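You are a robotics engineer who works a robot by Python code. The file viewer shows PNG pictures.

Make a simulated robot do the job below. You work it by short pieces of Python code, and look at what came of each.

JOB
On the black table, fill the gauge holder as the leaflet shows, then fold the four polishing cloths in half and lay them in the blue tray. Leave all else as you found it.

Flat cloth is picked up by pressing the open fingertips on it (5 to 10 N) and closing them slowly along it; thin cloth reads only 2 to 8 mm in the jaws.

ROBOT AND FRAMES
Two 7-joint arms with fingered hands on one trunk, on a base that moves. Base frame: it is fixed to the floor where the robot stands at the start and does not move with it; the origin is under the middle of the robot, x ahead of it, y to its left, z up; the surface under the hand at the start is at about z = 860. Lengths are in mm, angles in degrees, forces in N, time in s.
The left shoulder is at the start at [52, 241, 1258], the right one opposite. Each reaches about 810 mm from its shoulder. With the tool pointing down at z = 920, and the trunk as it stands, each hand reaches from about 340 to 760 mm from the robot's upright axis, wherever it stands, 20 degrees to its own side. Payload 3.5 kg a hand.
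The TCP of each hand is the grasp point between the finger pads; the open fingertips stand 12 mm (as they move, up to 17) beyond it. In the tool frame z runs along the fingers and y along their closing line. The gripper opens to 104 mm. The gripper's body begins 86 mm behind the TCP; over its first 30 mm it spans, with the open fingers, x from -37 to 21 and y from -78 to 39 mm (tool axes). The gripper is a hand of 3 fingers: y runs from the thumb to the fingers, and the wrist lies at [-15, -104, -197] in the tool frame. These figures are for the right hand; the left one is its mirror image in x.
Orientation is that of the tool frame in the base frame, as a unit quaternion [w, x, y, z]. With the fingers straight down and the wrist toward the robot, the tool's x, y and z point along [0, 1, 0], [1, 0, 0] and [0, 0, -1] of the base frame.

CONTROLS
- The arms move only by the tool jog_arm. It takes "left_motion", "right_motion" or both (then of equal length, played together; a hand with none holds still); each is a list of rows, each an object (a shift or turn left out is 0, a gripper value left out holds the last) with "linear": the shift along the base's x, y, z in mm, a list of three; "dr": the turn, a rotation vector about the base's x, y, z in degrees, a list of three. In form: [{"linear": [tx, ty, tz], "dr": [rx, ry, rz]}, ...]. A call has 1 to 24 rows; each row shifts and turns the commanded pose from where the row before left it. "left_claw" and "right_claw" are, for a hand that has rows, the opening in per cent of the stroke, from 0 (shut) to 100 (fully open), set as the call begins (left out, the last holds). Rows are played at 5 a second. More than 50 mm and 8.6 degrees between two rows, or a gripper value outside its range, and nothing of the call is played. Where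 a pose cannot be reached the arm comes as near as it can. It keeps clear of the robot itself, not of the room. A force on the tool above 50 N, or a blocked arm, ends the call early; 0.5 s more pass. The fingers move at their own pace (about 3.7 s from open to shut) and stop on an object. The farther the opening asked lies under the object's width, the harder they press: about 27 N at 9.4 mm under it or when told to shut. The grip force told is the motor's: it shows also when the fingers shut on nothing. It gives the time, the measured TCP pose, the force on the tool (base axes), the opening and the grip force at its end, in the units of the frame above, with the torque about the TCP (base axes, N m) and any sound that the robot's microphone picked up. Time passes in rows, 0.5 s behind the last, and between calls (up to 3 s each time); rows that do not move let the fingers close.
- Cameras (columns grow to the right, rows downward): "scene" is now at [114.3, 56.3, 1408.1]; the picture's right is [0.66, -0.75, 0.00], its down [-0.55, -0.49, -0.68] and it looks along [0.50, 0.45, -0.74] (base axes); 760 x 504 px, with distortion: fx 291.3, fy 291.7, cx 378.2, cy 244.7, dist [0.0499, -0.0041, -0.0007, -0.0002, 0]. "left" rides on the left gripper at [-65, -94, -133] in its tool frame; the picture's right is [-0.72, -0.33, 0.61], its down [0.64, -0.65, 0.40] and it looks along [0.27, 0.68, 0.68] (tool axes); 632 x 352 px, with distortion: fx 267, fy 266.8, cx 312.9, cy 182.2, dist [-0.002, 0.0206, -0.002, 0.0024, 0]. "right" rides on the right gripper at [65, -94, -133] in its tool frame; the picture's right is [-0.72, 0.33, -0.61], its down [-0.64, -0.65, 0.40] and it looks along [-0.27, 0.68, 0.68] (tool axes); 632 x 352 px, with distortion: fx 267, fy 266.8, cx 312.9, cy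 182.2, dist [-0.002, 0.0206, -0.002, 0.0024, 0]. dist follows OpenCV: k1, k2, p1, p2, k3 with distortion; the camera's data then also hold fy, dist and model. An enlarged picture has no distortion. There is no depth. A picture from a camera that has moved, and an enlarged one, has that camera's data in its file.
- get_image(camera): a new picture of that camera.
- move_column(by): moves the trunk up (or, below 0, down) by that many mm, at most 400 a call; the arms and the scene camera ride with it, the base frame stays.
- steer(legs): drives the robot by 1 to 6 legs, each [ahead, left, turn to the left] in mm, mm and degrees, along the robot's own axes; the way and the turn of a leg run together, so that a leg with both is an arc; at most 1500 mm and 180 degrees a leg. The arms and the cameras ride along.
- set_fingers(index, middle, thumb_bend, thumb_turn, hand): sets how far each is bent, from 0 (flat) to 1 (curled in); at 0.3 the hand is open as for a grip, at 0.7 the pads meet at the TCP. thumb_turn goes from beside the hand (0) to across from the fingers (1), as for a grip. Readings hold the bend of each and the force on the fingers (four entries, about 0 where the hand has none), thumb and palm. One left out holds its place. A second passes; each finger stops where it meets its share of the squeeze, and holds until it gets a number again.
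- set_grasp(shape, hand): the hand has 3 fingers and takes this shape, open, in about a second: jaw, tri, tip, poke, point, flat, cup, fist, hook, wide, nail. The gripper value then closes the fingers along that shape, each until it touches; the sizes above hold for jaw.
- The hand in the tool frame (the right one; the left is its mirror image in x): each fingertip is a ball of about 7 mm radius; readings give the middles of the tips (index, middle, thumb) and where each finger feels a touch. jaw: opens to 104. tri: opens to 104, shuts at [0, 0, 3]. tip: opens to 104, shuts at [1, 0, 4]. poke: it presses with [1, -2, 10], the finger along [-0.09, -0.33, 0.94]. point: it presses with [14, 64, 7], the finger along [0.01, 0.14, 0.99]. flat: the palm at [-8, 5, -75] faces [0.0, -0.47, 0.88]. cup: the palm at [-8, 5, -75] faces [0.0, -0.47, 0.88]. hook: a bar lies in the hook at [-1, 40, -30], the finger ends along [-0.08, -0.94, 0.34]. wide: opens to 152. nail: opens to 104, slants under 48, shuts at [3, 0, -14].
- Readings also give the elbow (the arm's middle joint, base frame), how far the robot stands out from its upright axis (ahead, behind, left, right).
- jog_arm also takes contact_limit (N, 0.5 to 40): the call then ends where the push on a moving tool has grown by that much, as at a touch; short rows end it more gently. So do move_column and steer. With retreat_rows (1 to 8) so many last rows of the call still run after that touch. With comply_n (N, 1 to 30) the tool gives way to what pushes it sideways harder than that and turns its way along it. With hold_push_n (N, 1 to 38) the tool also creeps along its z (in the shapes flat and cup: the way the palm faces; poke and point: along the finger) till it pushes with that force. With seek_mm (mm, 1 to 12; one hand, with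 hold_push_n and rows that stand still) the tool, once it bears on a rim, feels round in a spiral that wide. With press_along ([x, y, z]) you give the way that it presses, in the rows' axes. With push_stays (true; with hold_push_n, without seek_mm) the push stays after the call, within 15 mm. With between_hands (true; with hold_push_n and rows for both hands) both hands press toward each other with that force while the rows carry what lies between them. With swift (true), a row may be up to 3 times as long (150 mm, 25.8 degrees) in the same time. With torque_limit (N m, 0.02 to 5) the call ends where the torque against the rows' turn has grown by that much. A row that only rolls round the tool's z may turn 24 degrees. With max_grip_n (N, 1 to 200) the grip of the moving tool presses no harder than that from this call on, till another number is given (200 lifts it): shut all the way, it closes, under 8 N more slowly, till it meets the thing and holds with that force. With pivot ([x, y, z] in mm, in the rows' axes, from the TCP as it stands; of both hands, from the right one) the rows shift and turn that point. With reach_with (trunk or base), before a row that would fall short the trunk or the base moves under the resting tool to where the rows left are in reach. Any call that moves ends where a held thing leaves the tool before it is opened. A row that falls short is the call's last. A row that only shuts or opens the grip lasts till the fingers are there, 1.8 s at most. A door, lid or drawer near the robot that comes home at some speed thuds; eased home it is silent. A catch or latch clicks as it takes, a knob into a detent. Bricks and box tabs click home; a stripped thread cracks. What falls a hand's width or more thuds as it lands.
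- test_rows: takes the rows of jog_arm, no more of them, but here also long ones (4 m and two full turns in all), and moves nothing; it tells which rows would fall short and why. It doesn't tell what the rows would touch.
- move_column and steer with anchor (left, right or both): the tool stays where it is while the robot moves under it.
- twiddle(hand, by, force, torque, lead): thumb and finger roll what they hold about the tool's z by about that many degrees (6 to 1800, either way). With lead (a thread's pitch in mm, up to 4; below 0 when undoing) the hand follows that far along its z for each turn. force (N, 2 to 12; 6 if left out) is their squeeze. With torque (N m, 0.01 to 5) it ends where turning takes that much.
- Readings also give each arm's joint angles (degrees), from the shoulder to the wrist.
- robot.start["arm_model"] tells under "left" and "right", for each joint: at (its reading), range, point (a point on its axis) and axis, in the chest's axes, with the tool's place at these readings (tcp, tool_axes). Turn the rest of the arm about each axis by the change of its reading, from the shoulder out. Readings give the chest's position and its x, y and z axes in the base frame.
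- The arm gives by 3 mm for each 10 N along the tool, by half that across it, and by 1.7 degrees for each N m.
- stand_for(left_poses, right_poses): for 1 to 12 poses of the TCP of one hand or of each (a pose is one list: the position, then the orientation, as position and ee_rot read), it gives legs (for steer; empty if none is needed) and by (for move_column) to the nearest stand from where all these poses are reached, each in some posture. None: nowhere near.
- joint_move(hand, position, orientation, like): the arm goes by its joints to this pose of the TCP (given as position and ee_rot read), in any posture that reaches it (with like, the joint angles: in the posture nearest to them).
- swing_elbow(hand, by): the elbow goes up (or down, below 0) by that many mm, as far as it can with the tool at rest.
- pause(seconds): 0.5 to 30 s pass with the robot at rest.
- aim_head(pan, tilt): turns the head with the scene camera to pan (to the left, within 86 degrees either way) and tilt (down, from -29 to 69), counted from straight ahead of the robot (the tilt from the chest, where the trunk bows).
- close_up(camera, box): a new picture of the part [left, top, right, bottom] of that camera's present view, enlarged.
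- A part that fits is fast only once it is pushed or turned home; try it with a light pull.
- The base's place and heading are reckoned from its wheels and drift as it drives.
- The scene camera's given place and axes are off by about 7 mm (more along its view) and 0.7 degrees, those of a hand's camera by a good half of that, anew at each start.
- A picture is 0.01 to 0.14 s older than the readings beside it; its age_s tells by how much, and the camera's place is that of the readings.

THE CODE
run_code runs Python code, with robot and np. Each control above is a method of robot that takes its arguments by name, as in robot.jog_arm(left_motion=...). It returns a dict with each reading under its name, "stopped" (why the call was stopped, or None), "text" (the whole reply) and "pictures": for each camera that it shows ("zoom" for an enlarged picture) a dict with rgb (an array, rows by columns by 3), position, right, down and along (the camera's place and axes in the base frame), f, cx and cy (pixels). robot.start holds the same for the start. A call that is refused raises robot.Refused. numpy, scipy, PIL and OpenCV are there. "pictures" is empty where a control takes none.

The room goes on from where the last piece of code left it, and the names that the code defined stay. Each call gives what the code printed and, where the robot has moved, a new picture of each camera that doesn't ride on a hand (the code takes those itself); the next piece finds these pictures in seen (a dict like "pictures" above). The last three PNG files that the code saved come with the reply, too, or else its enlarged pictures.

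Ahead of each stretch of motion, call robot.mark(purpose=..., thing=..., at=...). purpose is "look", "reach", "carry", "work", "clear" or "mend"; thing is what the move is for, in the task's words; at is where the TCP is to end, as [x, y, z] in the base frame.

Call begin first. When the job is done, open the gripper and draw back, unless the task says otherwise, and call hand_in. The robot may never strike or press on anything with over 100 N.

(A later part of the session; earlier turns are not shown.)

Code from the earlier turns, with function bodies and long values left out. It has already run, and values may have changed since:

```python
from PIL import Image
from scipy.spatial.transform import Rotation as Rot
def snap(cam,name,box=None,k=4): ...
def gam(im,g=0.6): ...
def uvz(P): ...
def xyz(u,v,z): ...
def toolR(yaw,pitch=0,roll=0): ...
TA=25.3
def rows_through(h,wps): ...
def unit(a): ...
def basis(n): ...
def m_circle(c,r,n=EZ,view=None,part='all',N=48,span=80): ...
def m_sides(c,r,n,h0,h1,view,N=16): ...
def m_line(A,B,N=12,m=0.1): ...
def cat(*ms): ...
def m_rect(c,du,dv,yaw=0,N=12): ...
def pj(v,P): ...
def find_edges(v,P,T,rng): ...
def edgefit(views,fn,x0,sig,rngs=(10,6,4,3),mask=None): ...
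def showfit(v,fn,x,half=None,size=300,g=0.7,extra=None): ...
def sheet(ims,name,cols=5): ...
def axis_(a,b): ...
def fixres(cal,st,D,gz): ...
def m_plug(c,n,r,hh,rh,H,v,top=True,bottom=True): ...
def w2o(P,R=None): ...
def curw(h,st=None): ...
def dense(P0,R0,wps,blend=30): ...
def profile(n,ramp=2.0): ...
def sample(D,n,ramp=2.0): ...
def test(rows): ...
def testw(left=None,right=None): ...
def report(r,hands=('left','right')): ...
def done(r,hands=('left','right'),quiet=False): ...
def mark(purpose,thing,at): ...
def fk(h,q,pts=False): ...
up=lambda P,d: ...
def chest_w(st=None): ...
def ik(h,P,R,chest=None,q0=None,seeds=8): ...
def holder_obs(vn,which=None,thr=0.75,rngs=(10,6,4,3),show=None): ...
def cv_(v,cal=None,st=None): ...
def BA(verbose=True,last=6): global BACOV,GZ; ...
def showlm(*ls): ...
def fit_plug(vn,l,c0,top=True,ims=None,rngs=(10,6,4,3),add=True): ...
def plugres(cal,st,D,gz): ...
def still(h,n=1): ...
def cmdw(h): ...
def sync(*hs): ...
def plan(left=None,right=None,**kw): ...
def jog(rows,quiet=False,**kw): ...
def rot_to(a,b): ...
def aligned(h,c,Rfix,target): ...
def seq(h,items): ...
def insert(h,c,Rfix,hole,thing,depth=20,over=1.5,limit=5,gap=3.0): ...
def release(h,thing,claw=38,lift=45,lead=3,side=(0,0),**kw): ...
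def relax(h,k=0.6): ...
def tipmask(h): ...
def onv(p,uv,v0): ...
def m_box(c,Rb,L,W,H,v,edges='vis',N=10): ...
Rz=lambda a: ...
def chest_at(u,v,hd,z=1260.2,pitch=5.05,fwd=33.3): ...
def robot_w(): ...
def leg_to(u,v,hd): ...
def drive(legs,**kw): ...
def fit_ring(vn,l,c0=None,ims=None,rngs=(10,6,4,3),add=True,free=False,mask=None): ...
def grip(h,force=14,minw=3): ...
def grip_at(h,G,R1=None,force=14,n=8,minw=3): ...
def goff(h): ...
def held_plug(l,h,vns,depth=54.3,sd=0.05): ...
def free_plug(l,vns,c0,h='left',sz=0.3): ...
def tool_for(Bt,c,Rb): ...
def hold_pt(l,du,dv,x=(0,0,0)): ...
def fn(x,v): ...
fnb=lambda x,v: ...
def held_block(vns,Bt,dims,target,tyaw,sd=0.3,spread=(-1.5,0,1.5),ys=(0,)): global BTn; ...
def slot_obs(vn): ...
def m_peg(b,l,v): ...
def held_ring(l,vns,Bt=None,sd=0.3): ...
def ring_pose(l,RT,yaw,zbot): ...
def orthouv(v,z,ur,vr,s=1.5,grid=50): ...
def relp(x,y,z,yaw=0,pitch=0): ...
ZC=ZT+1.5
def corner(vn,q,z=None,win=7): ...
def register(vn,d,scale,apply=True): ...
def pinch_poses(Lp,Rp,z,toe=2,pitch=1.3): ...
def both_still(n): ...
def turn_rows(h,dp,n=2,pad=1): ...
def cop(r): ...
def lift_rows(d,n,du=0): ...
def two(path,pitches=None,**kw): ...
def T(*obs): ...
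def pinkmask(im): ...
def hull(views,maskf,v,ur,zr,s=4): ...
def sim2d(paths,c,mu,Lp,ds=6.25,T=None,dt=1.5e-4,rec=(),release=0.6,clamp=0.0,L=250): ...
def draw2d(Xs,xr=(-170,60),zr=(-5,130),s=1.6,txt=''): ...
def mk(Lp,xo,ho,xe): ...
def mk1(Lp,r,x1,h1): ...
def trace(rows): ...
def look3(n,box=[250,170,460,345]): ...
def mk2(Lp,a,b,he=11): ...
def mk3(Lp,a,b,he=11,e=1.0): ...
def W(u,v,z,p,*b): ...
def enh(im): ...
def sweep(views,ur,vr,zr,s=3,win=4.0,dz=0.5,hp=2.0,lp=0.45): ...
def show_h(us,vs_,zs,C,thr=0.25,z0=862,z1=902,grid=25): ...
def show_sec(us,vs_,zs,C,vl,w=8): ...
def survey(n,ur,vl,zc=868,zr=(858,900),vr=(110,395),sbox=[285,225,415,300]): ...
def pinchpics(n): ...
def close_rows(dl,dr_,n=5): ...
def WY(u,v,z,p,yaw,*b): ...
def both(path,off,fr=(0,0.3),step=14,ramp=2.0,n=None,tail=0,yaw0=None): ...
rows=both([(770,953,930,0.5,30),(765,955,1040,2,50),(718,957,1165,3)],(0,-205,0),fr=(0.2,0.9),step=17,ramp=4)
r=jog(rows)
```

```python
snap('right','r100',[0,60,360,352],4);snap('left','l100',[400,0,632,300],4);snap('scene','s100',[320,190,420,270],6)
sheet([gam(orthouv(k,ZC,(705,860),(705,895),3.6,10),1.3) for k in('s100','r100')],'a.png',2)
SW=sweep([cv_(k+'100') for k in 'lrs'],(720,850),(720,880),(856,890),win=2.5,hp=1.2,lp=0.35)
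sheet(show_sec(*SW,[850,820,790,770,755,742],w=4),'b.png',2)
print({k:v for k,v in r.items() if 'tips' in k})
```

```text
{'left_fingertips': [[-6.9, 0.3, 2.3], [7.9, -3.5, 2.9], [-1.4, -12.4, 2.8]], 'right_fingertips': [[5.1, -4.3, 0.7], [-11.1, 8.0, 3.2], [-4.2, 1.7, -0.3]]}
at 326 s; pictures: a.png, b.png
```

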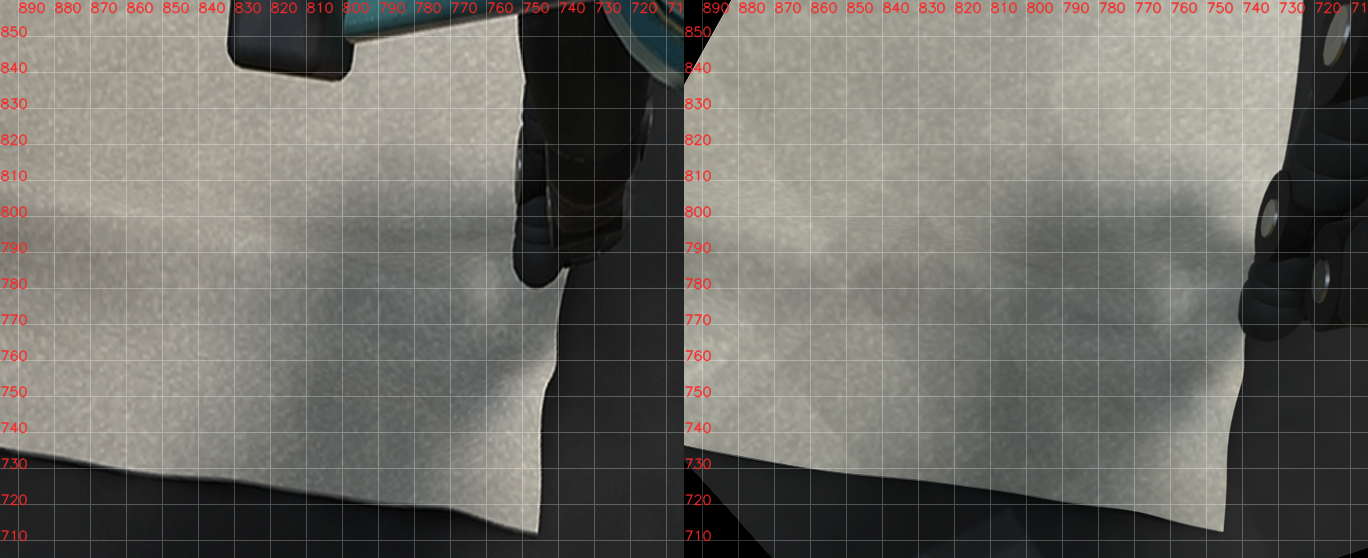

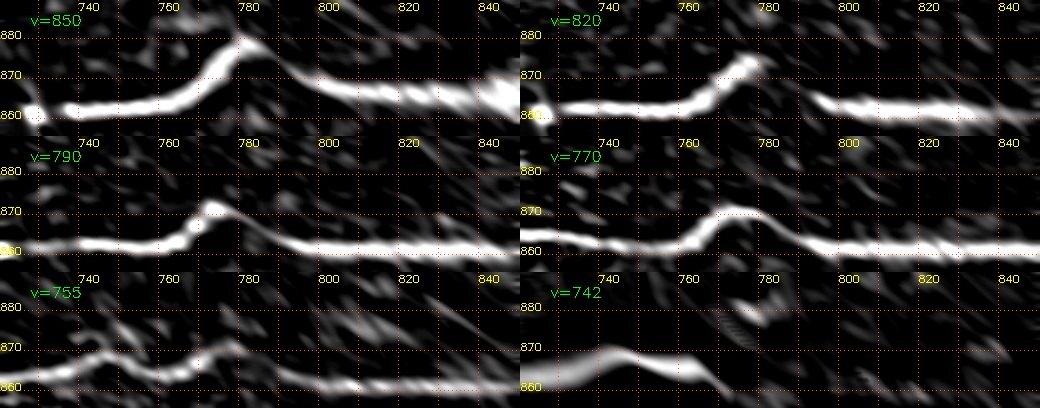

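```python
rows=plan(None,[WY(743,758,900,0.1,-6,10),WY(743,758,877.5,0.1,-6)],n=7,ramp=1.6)
print(test(rows))
mark('mend','white polishing cloth',xyz(743,758,872))
r=jog(rows,quiet=True,right_claw=25)
r=jog(still('right',4),hold_push_n=8);cop(r);print({k:v for k,v in r.items() if 'tips' in k})
pinchpics(101)
```

```text
every row is in reach
t 328.9 stopped: None
  right P [ 346.9 1003.5  871.7] uvz [742.5 759.  871.7] yaw/pitch/roll [19.5  0.1  0.1] F [-2.9, -2.9, 10.1] w 25.0 grip 2.5 ff [0.1, 0.1, 0.1, 0.0, 0.2, 0.1]
     q [70.4, 16.4, -86.8, 68.9, 33.3, -62.1, 72.0] elbow [175.0, 697.0, 1136.0]
  extra {'left_mean force': [0.18, -0.85, -0.16], 'right_mean force': [-1.07, -1.25, 5.42], "right joints allow a turn about the tool's z of": [50.0, -40.0]}
   sync right [ 0.9 -0.7  5.8]
left F tool [-1.  -0.2  0.1] T tool [-0.03, 0.13, -0.05] centre of push x,y [-1314.  -363.]
right F tool [ -1.8  -3.7 -10.1] T tool [0.25, 0.09, -0.08] centre of push x,y [  9. -24.]
{'left_fingertips': [[-6.9, 0.3, 2.3], [7.9, -3.5, 2.9], [-1.4, -12.4, 2.8]], 'right_fingertips': [[5.6, 15.2, 2.8], [-11.2, 17.5, 3.4], [-0.2, -19.9, 2.7]]}
at 329 s; pictures: scene, b.png
```

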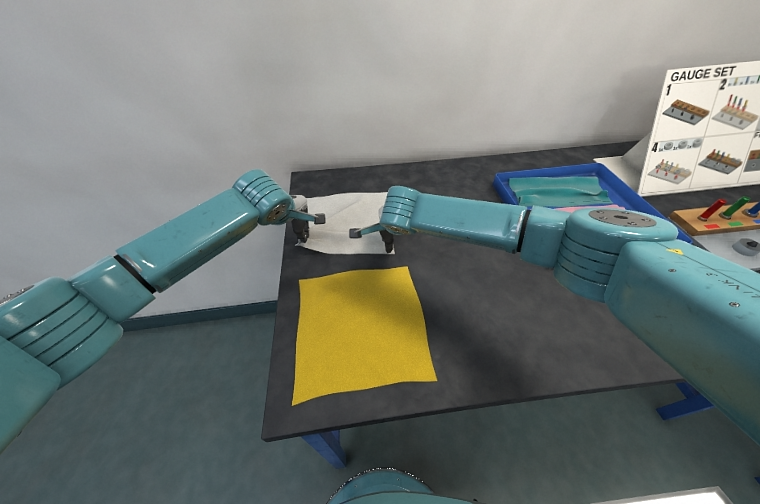

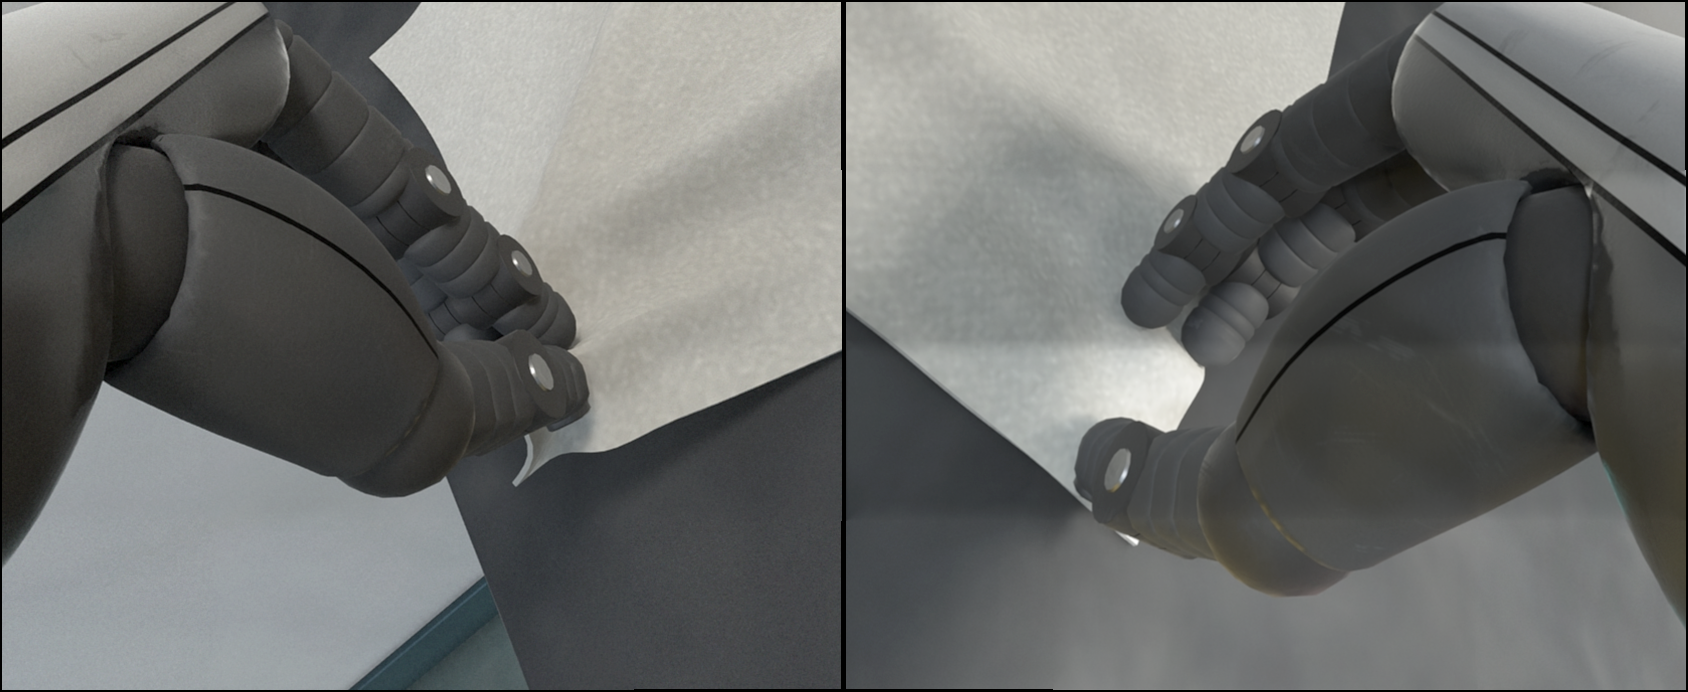

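```python
r=jog({'right_motion':close_rows(0,0.2,3)['right_motion']},right_claw=13,hold_push_n=7,max_grip_n=12,quiet=True);cop(r);print(r['right_width'],r['right_fingertips'])
snap('right','r102',[250,170,370,310],6);a=cv_('r102')['rgb']
r=jog(still('right',4),right_claw=0,hold_push_n=6,max_grip_n=12);print(r['right_fingertips'])
snap('right','r103',[250,170,370,310],6);b=cv_('r103')['rgb'];sheet([gam(a,0.8),gam(b,0.8)],'b.png',2)
```

```text
sync right [-2.1  0.   1.4]
left F tool [-1.1 -0.2 -0.2] T tool [-0.02, 0.15, -0.08] centre of push x,y [745. 112.]
right F tool [ 0.8  1.2 -5.6] T tool [-0.03, -0.12, -0.0] centre of push x,y [-21.   6.]
14.8 [[5.1, 8.9, 1.8], [-10.6, 10.5, 1.7], [0.7, -5.6, -0.3]]
t 331.3 stopped: None
  right P [ 349.3 1003.8  871.3] uvz [744.8 758.3 871.3] yaw/pitch/roll [19.5  0.2  0.1] F [1.6, 0.8, 5.3] w 7.7 grip 12.2 ff [0.0, 0.1, 0.0, 0.0, 0.0, 0.0]
     q [70.3, 16.4, -86.7, 68.7, 33.1, -61.9, 71.9] elbow [175.0, 697.0, 1136.0]
  extra {'left_mean force': [0.13, -0.97, 0.2], 'right_mean force': [1.46, 0.28, 6.15], "right joints allow a turn about the tool's z of": [50.0, -40.0]}
   sync right [-0.3 -0.3 -1. ]
[[5.0, 7.2, 3.2], [-9.9, 6.8, 2.5], [0.1, -5.0, 0.2]]
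at 331 s; pictures: scene, b.png
```

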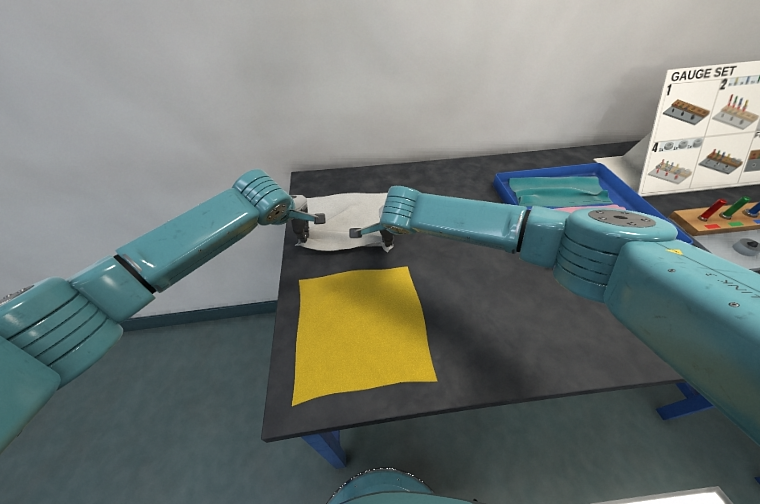

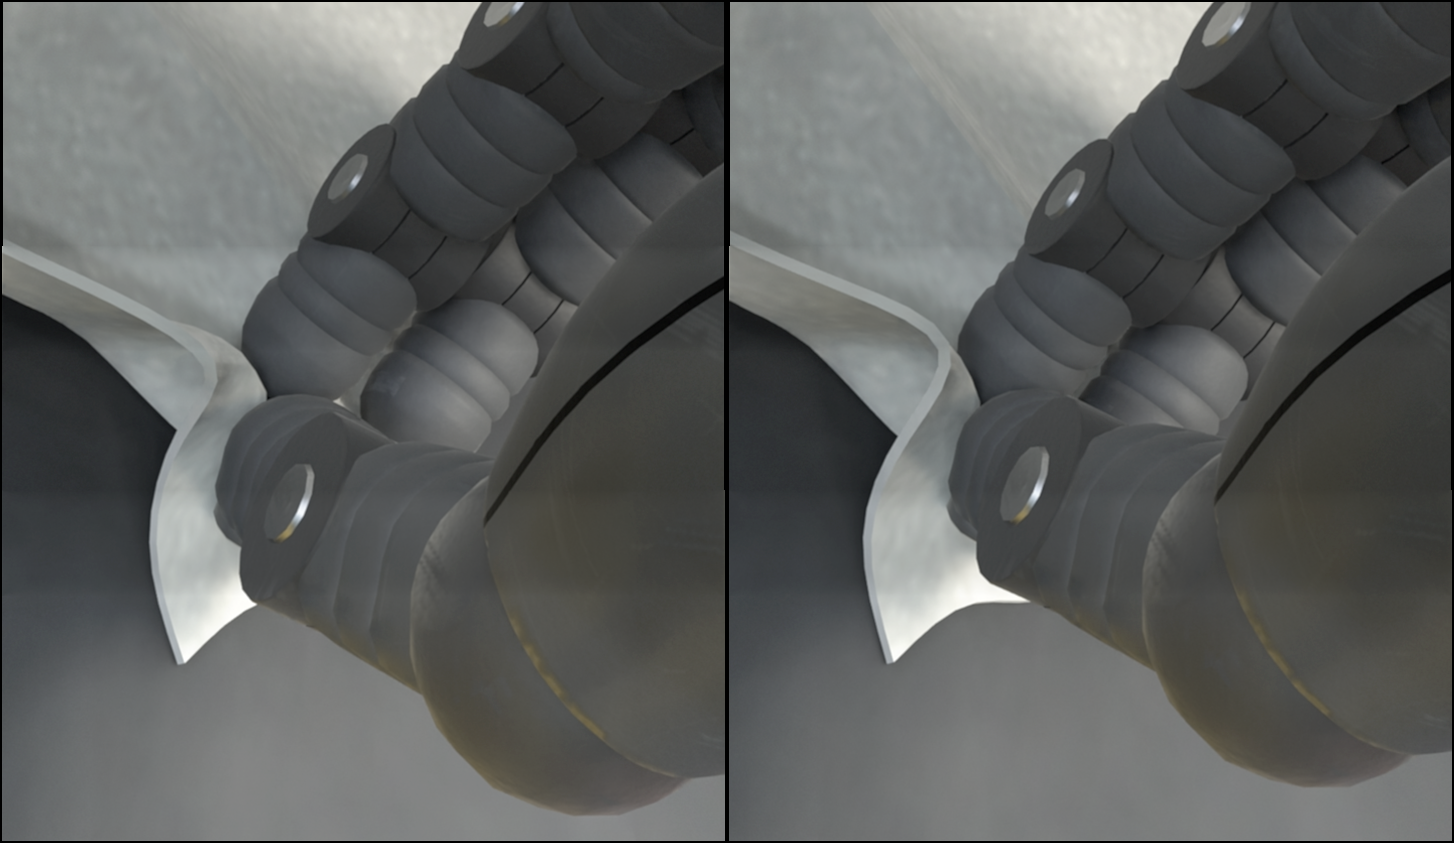

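```python
sync();print(uvz(cmdw('left')[0]),uvz(cmdw('right')[0]))
rows=both([(769,956,940,0.5,20),(763,957,1045,2,50),(718,958,1165,3)],(0,-205,0),fr=(0.0,0.6),step=15,ramp=4)
print(len(rows['left_motion']),test(rows));trace(rows)
mark('carry','white polishing cloth',xyz(718,958,1165))
r=jog(rows)
S,Lc,Rc=look3(104,[250,130,440,276])
```

```text
[768.3 956.  904.9] [744.8 758.3 871.3]
22 every row is in reach
[(768, 908, -23, -34, 202), (768, 915, -23, -33, 202), (769, 925, -22, -32, 202), (769, 939, -21, -30, 202), (768, 953, -18, -26, 202), (767, 968, -16, -22, 202), (767, 982, -12, -18, 202), (766, 996, -9, -13, 203), (765, 1010, -6, -9, 203), (763, 1024, -4, -5, 204), (761, 1038, -2, -2, 204), (758, 1052, 0, -1, 205), (754, 1066, 0, 0, 205), (750, 1079, 0, 0, 205), (745, 1093, 0, 0, 205), (740, 1106, 0, 0, 205), (735, 1120, 0, 0, 205), (730, 1133, 0, 0, 205), (725, 1146, 0, 0, 205), (722, 1156, 0, 0, 205), (719, 1162, 0, 0, 205), (718, 1165, 0, 0, 205)]
t 332.4 stopped: stopped in row 5 (right hand): the held thing left the tool; the commanded pose is now the measured one
  left P [ 286.7 1192.7  939.9] uvz [768.9 955.8 939.9] yaw/pitch/roll [20.7  0.6  0.1] F [-0.4, -0.8, -0.7] w 0.0 grip 20.4 ff [0.0, 0.0, 0.0, 0.1, 0.0, 0.0]
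     q [67.2, 19.2, -66.5, 72.1, 34.2, -66.7, 47.1] elbow [-85.0, 1252.0, 1132.0]
  right P [ 350.7 1003.1  906.8] uvz [745.8 757.  906.8] yaw/pitch/roll [20.   0.6 -0. ] F [-0.3, 0.3, -0.5] w 0.0 grip 4.2 ff [0.0, 0.0, 0.0, 0.0, 0.1, 0.0]
     q [73.0, 18.4, -84.8, 73.6, 35.1, -66.1, 70.3] elbow [182.0, 689.0, 1150.0]
  extra {"left joints allow a turn about the tool's z of": [70.0, -70.0], "right joints allow a turn about the tool's z of": [60.0, -80.0], 'stopped in row 5 (right hand)': 'the held thing left the tool; the commanded pose is now the measured one'}
   sync left [-47.1 -19.6 225.1]
   sync right [-23.5 -15.4 258.2]
at 333 s; pictures: scene, a.png, b.png, c.png
```

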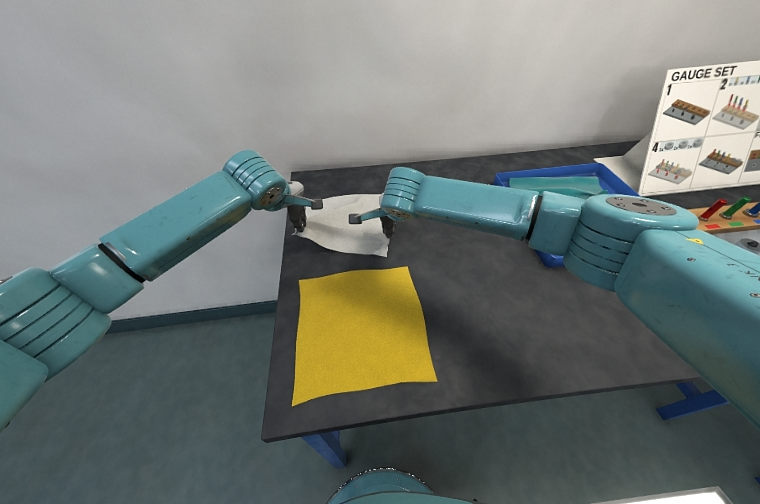

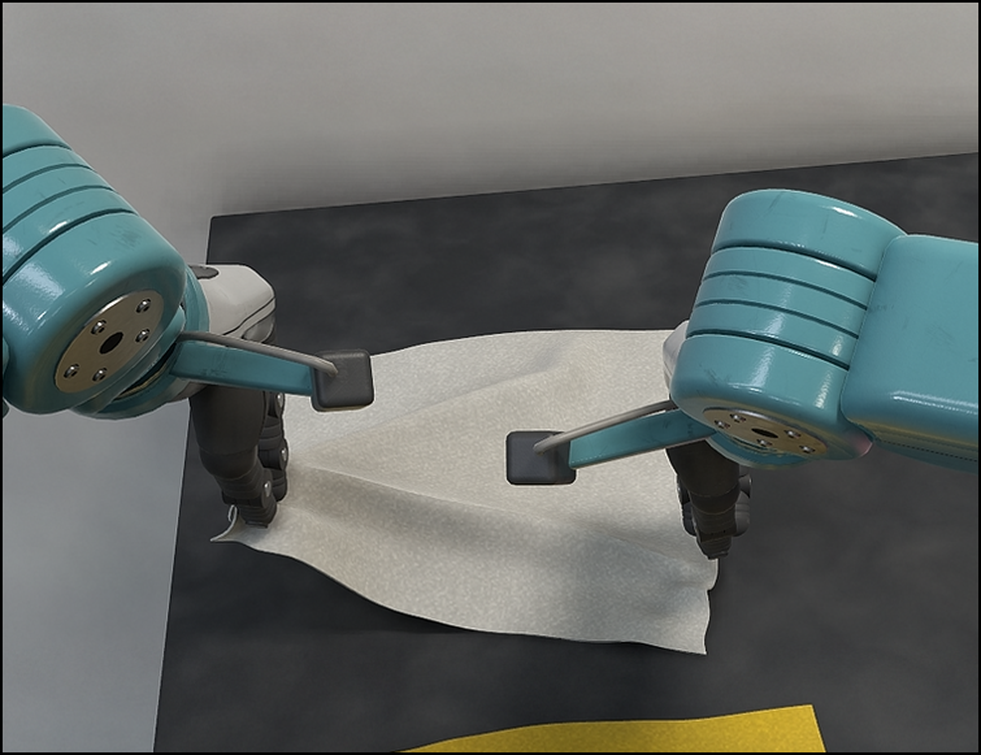

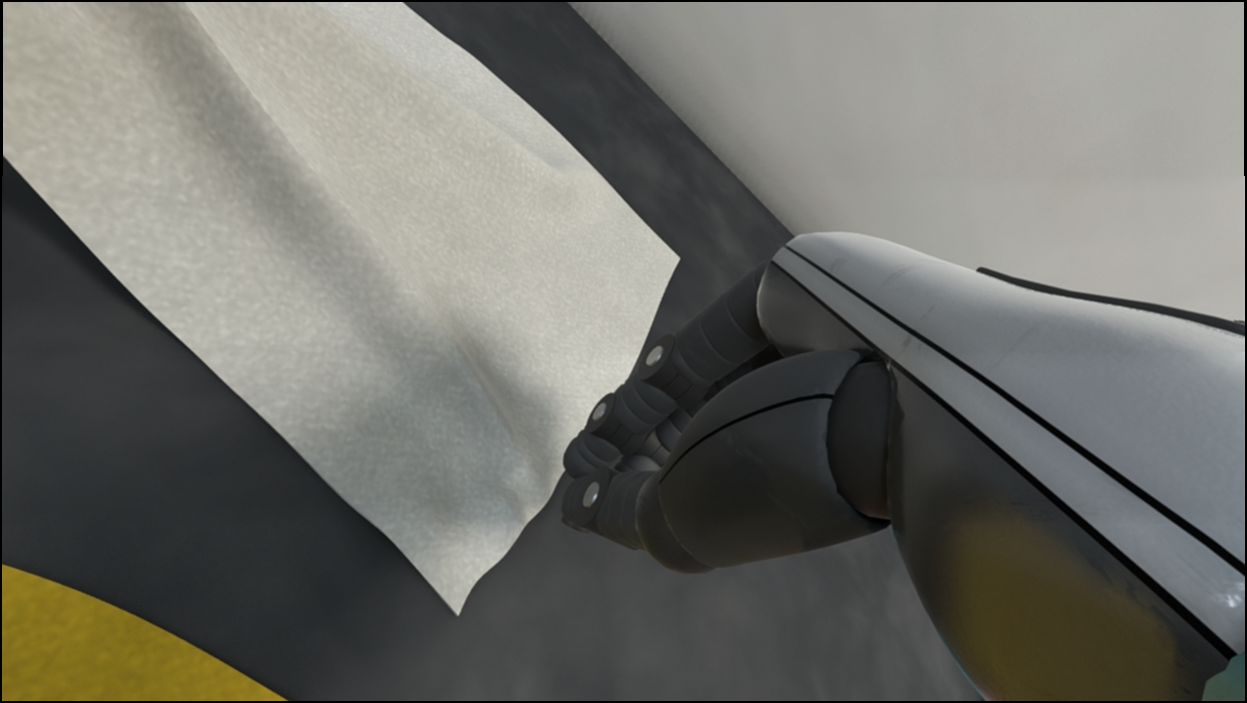

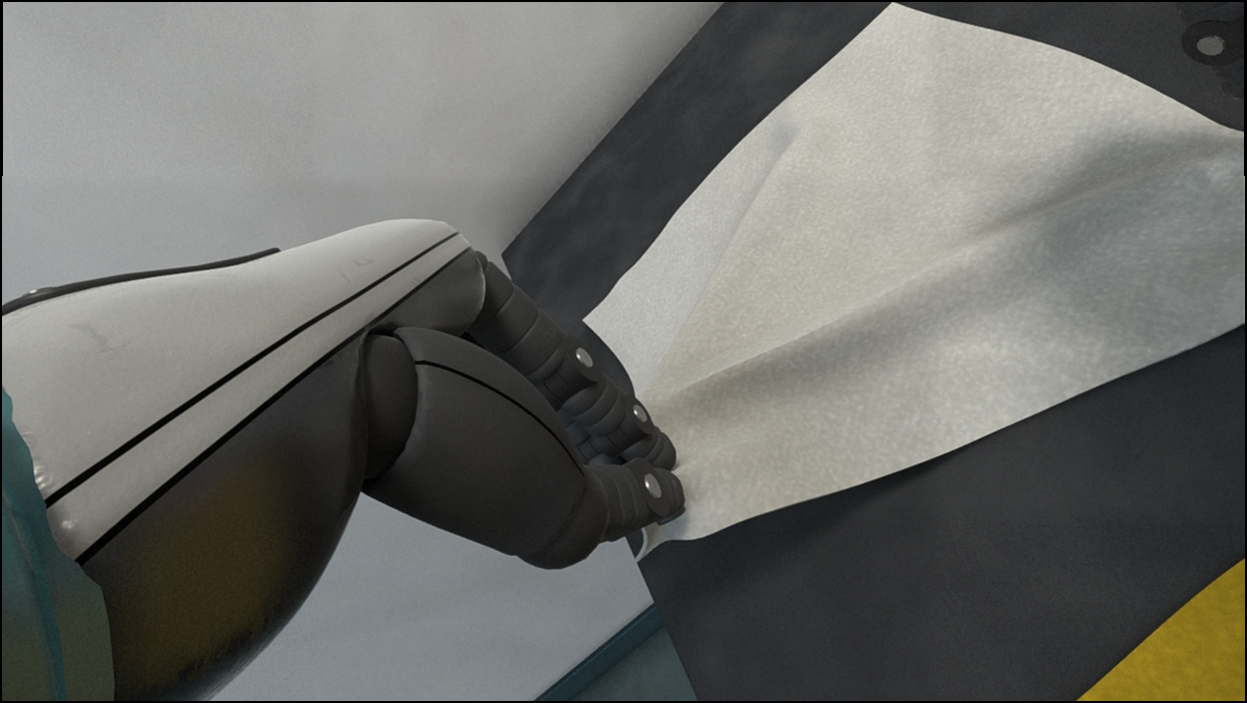

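```python
snap('right','r105',[0,60,360,352],4);snap('left','l105',[400,0,632,300],4);snap('scene','s105',[320,190,420,270],6)
sheet([gam(orthouv(k,ZC,(695,850),(725,915),3.6,10),1.3) for k in('s105','r105')],'a.png',2)
SW=sweep([cv_(k+'105') for k in 'lrs'],(705,835),(735,880),(856,895),win=2.0,hp=1.0,lp=0.3)
sheet(show_sec(*SW,[850,820,800,788,778,770,763,757],w=3),'b.png',2)
print({k:v for k,v in r.items() if 'tips' in k})
```

```text
{'left_fingertips': [[-6.9, 0.3, 2.3], [7.9, -3.5, 2.9], [-1.4, -12.4, 2.8]], 'right_fingertips': [[6.0, 6.4, 4.2], [-11.7, 6.6, 4.2], [-1.1, -6.9, 3.0]]}
at 333 s; pictures: a.png, b.png
```

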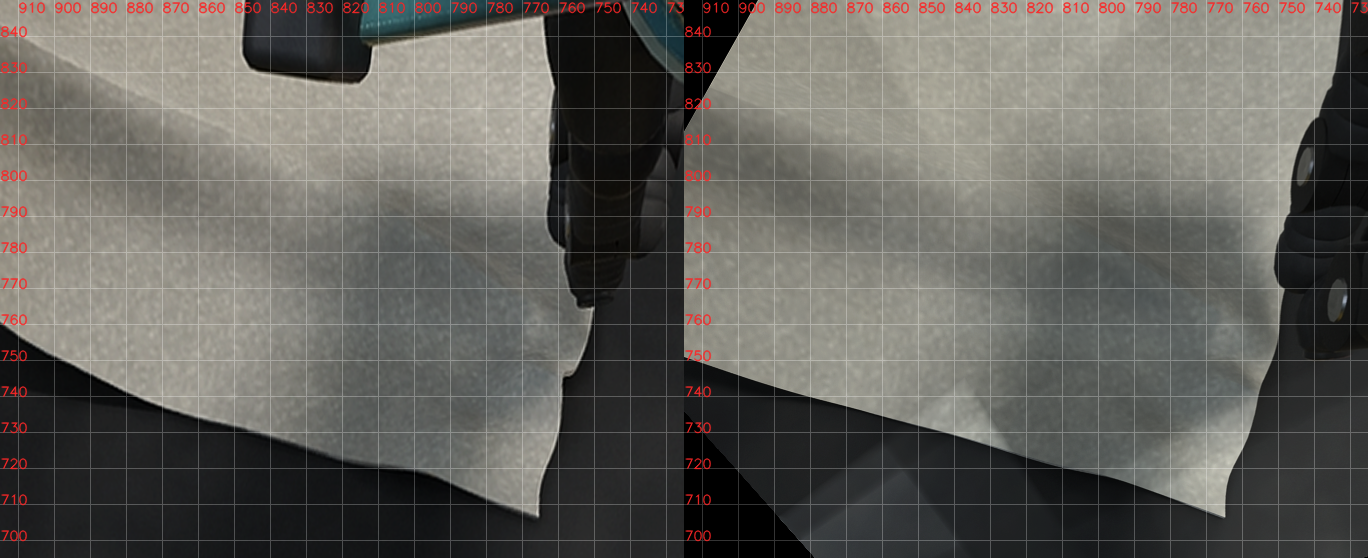

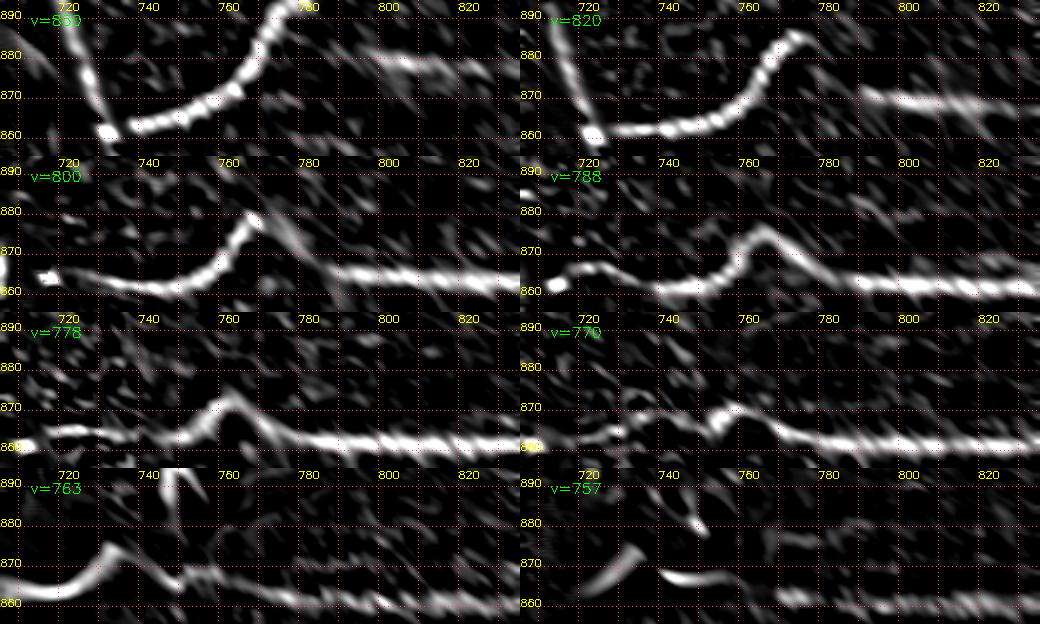

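```python
rows=plan(None,[WY(753,777,905,0.1,-8,8),WY(753,777,878,0.1,-8)],n=10,ramp=1.6)
print(test(rows))
mark('mend','white polishing cloth',xyz(753,777,872))
r=jog(rows,quiet=True,right_claw=54)
r=jog(still('right',4),hold_push_n=8);cop(r);print({k:v for k,v in r.items() if 'tips' in k})
pinchpics(106)
```

```text
every row is in reach
t 335.9 stopped: None
  right P [ 349.5 1024.4  872. ] uvz [753.7 776.8 872. ] yaw/pitch/roll [17.3  0.1 -0.1] F [-0.5, -1.3, 8.6] w 55.1 grip 0.1 ff [0.0, 0.0, 0.1, 0.0, 0.0, 0.1]
     q [70.0, 10.9, -84.9, 62.0, 32.3, -63.0, 71.7] elbow [166.0, 724.0, 1133.0]
  extra {'left_mean force': [-0.42, -0.68, -0.88], 'right_mean force': [0.13, -0.67, 2.9], "right joints allow a turn about the tool's z of": [40.0, -50.0]}
   sync right [-0.7 -0.2  6. ]
left F tool [-0.4 -0.6  1.1] T tool [-0.15, 0.05, -0.03] centre of push x,y [ -47. -135.]
right F tool [-1.1 -0.8 -8.6] T tool [-0.03, -0.02, 0.0] centre of push x,y [-2.  3.]
{'left_fingertips': [[-6.9, 0.3, 2.3], [7.9, -3.5, 2.9], [-1.4, -12.4, 2.8]], 'right_fingertips': [[7.0, 34.0, 4.2], [-10.6, 35.2, 3.7], [0.4, -37.5, 2.5]]}
at 336 s; pictures: scene, b.png
```

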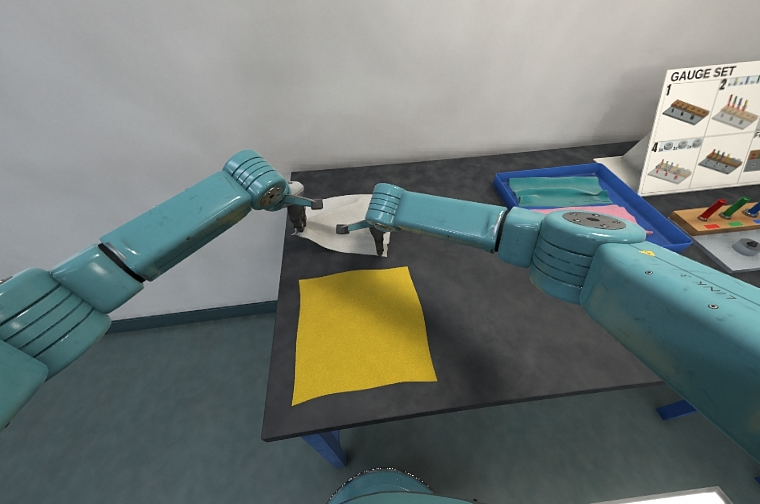

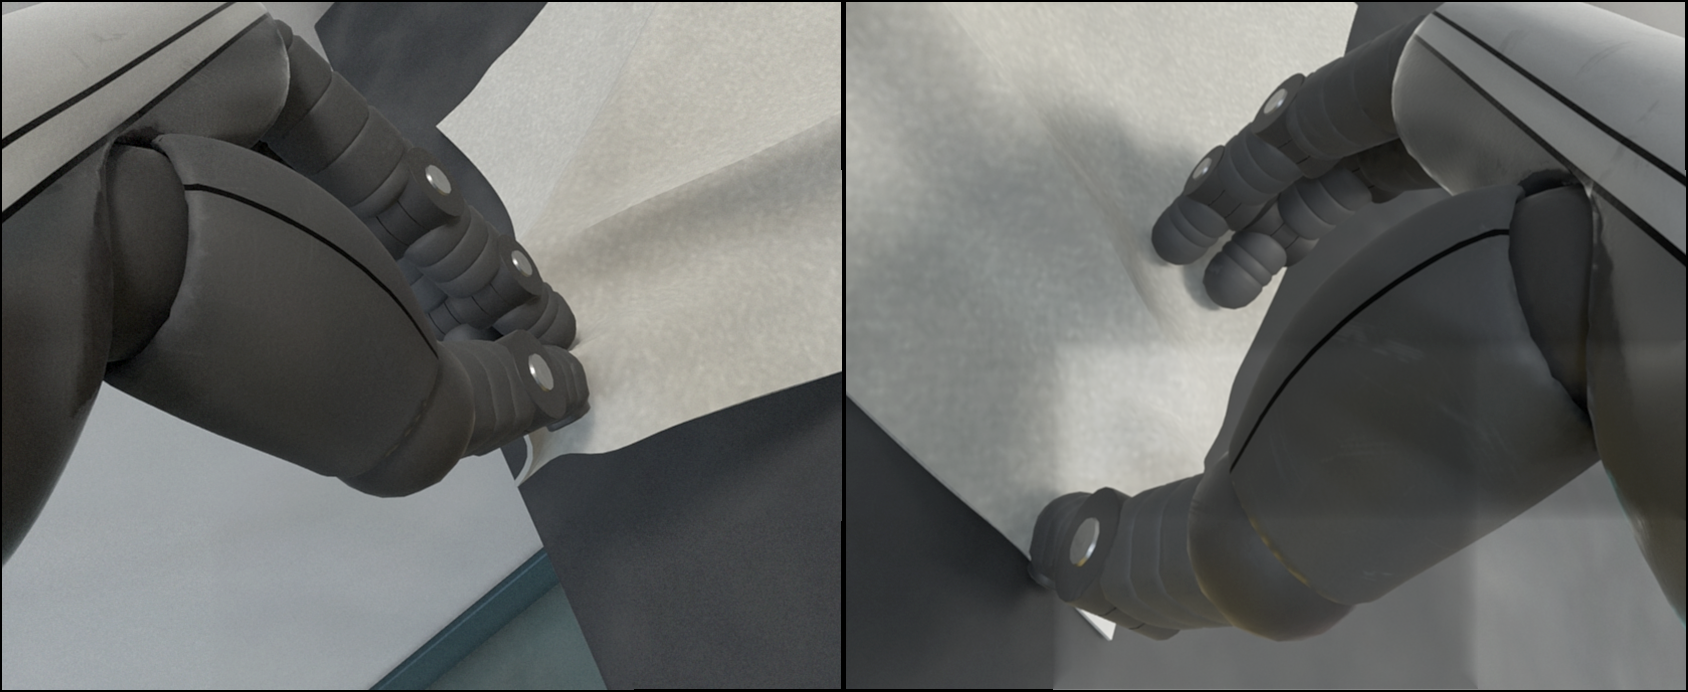

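```python
r=jog(still('right',6),right_claw=20,hold_push_n=8,max_grip_n=15,quiet=True);cop(r);print(r['right_width'],r['right_fingertips'])
snap('right','r107',[230,150,380,320],6);a=cv_('r107')['rgb'];Image.fromarray(gam(a,0.9)).save('b.png')
```

```text
sync right [-1.4 -0.8  0.7]
left F tool [-0.4 -0.8  0.3] T tool [-0.13, 0.05, -0.02] centre of push x,y [-170. -429.]
right F tool [ -0.5   3.6 -10.1] T tool [-0.11, -0.05, -0.05] centre of push x,y [-5. 11.]
15.7 [[6.2, 9.9, 2.9], [-10.9, 15.7, 3.4], [1.0, -10.8, 1.2]]
at 338 s; pictures: scene, b.png
```

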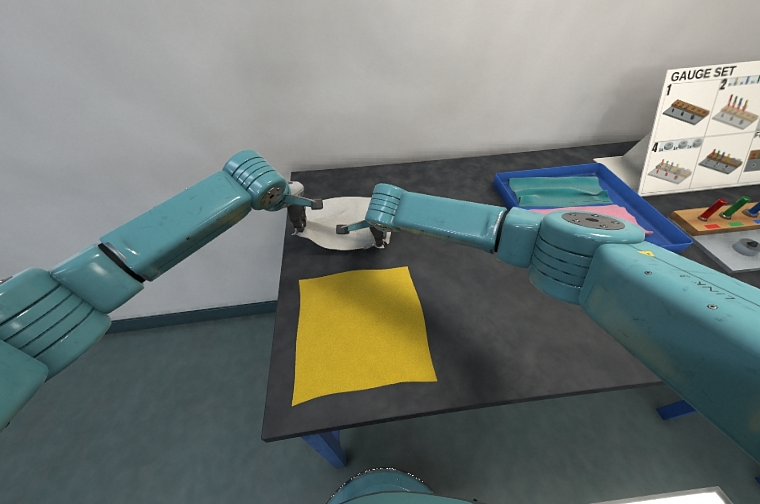

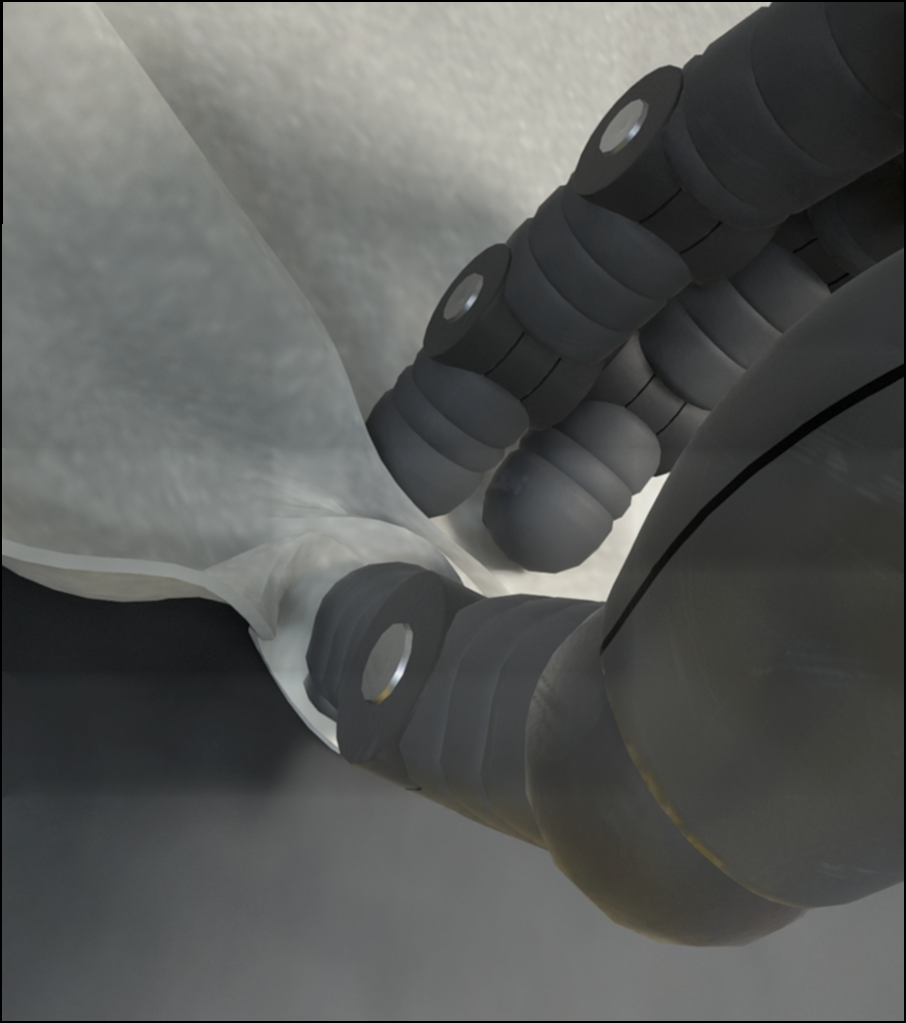

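```python
pinchpics(108)
```

```text
at 338 s; pictures: b.png
```

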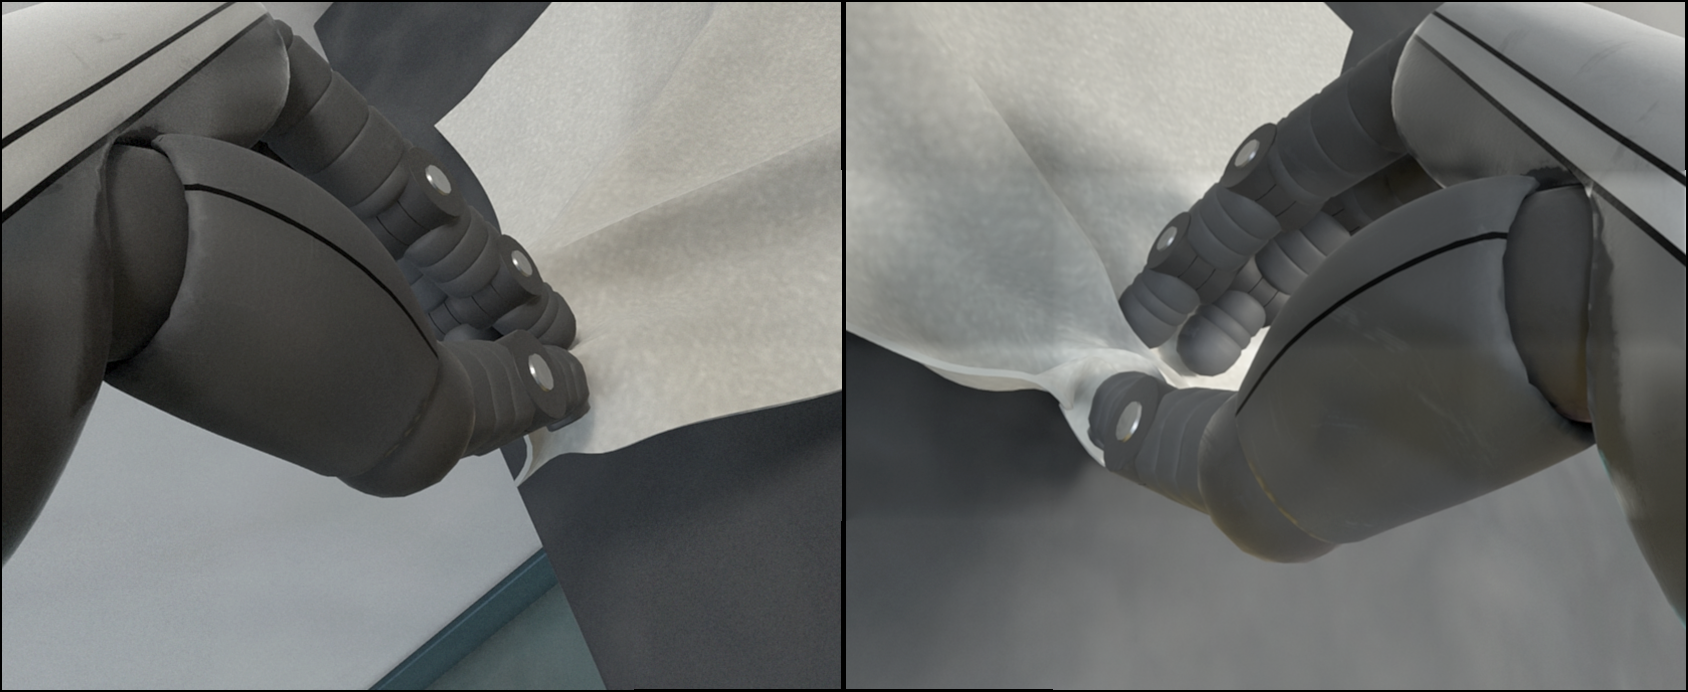

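```python
print(uvz(curw('right')[0]),uvz(curw('left')[0]))
mark('reach','white polishing cloth',curw('right')[0])
r=jog(still('right',4),right_claw=0,hold_push_n=6,max_grip_n=15)
print(r['text'][:1500])
pinchpics(109)
```

```text
[755.4 777.  871.3] [768.6 955.8 940.1]
t 339.7 stopped: None
  right P [ 350.5 1024.8  871.3] uvz [754.8 776.8 871.3] yaw/pitch/roll [17.3  0.2  0.1] F [1.2, 1.6, 6.3] w 8.6 grip 15.0 ff [0.0, 0.0, 0.0, 0.0, 0.1, 0.0]
     q [69.9, 11.0, -84.8, 61.9, 32.2, -62.8, 71.6] elbow [166.0, 724.0, 1133.0]
  extra {'left_mean force': [-0.4, -0.63, -0.22], 'right_mean force': [1.84, 1.1, 6.11], "right joints allow a turn about the tool's z of": [40.0, -50.0]}
   sync right [0.4 0.4 0. ]
t: 339.7
left_position: [287.7, 1195.1, 940.1]
left_ee_rot: [0.001, 0.57, 0.822, 0.005]
left_wrist_force: [-0.2, -0.6, -0.1]
left_mean force: [-0.4, -0.63, -0.22]
left_wrist_torque: [0.08, -0.04, 0.02]
left_width: 0.0
left_gripper_force: 20.0
left_shape: jaw
left_bend: [0.71, 0.72, 0.66, 1.0]
left_finger forces: [0.0, 0.1, 0.1, 0.1, 0.1, 0.0]
left_fingertips: [[-6.9, 0.3, 2.3], [7.9, -3.5, 2.9], [-1.4, -12.4, 2.8]]
left_joint angles: [67.3, 19.2, -66.5, 72.0, 34.3, -66.8, 47.1]
left_elbow: [-85.0, 1252.0, 1132.0]
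right_position: [350.9, 1027.0, 871.3]
right_ee_rot: [0.0, 0.594, 0.804, 0.002]
right_wrist_force: [1.2, 1.6, 6.3]
right_mean force: [1.84, 1.1, 6.11]
right_wrist_torque: [0.03, -0.17, -0.02]
right_width: 8.6
right_gripper_force: 15.0
right_shape: jaw
right_bend: [0.7, 0.7, 0.67, 1.0]
right_finger forces: [0.0, 0.0, 0.0, 0.0, 0.1, 0.0]
right_fingertips: [[5.6, 6.8, 2.9], [-10.3, 9.2, 2.2], [0.4, -7.7, 1.0]]
right_joint angles: [69.9, 11.0, -84.8, 61.9, 32.2, -62.8, 71.6]
right_elbow: [166.0, 724.0, 1133.0]
right joints allow a turn about the tool's z of: [40.0, -50.0]
trunk travel left (down, up): [-354.0, 400.0]
robot x, y, heading: [-241.2, 836.0, 24.4]
stands out: [680.0, 240.0, 390.0, 340.0]
chest position: [-213.7, 847.7, 1260.3]
chest axes: [[0.9064, 0.4132, -0.0878], [-0.4148, 0.9099, 0.0], [0.0798, 0.0364, 0.9961]]
head pan, tilt: [-8.1, 48.1]
at 340 s; pictures: scene, b.png
```

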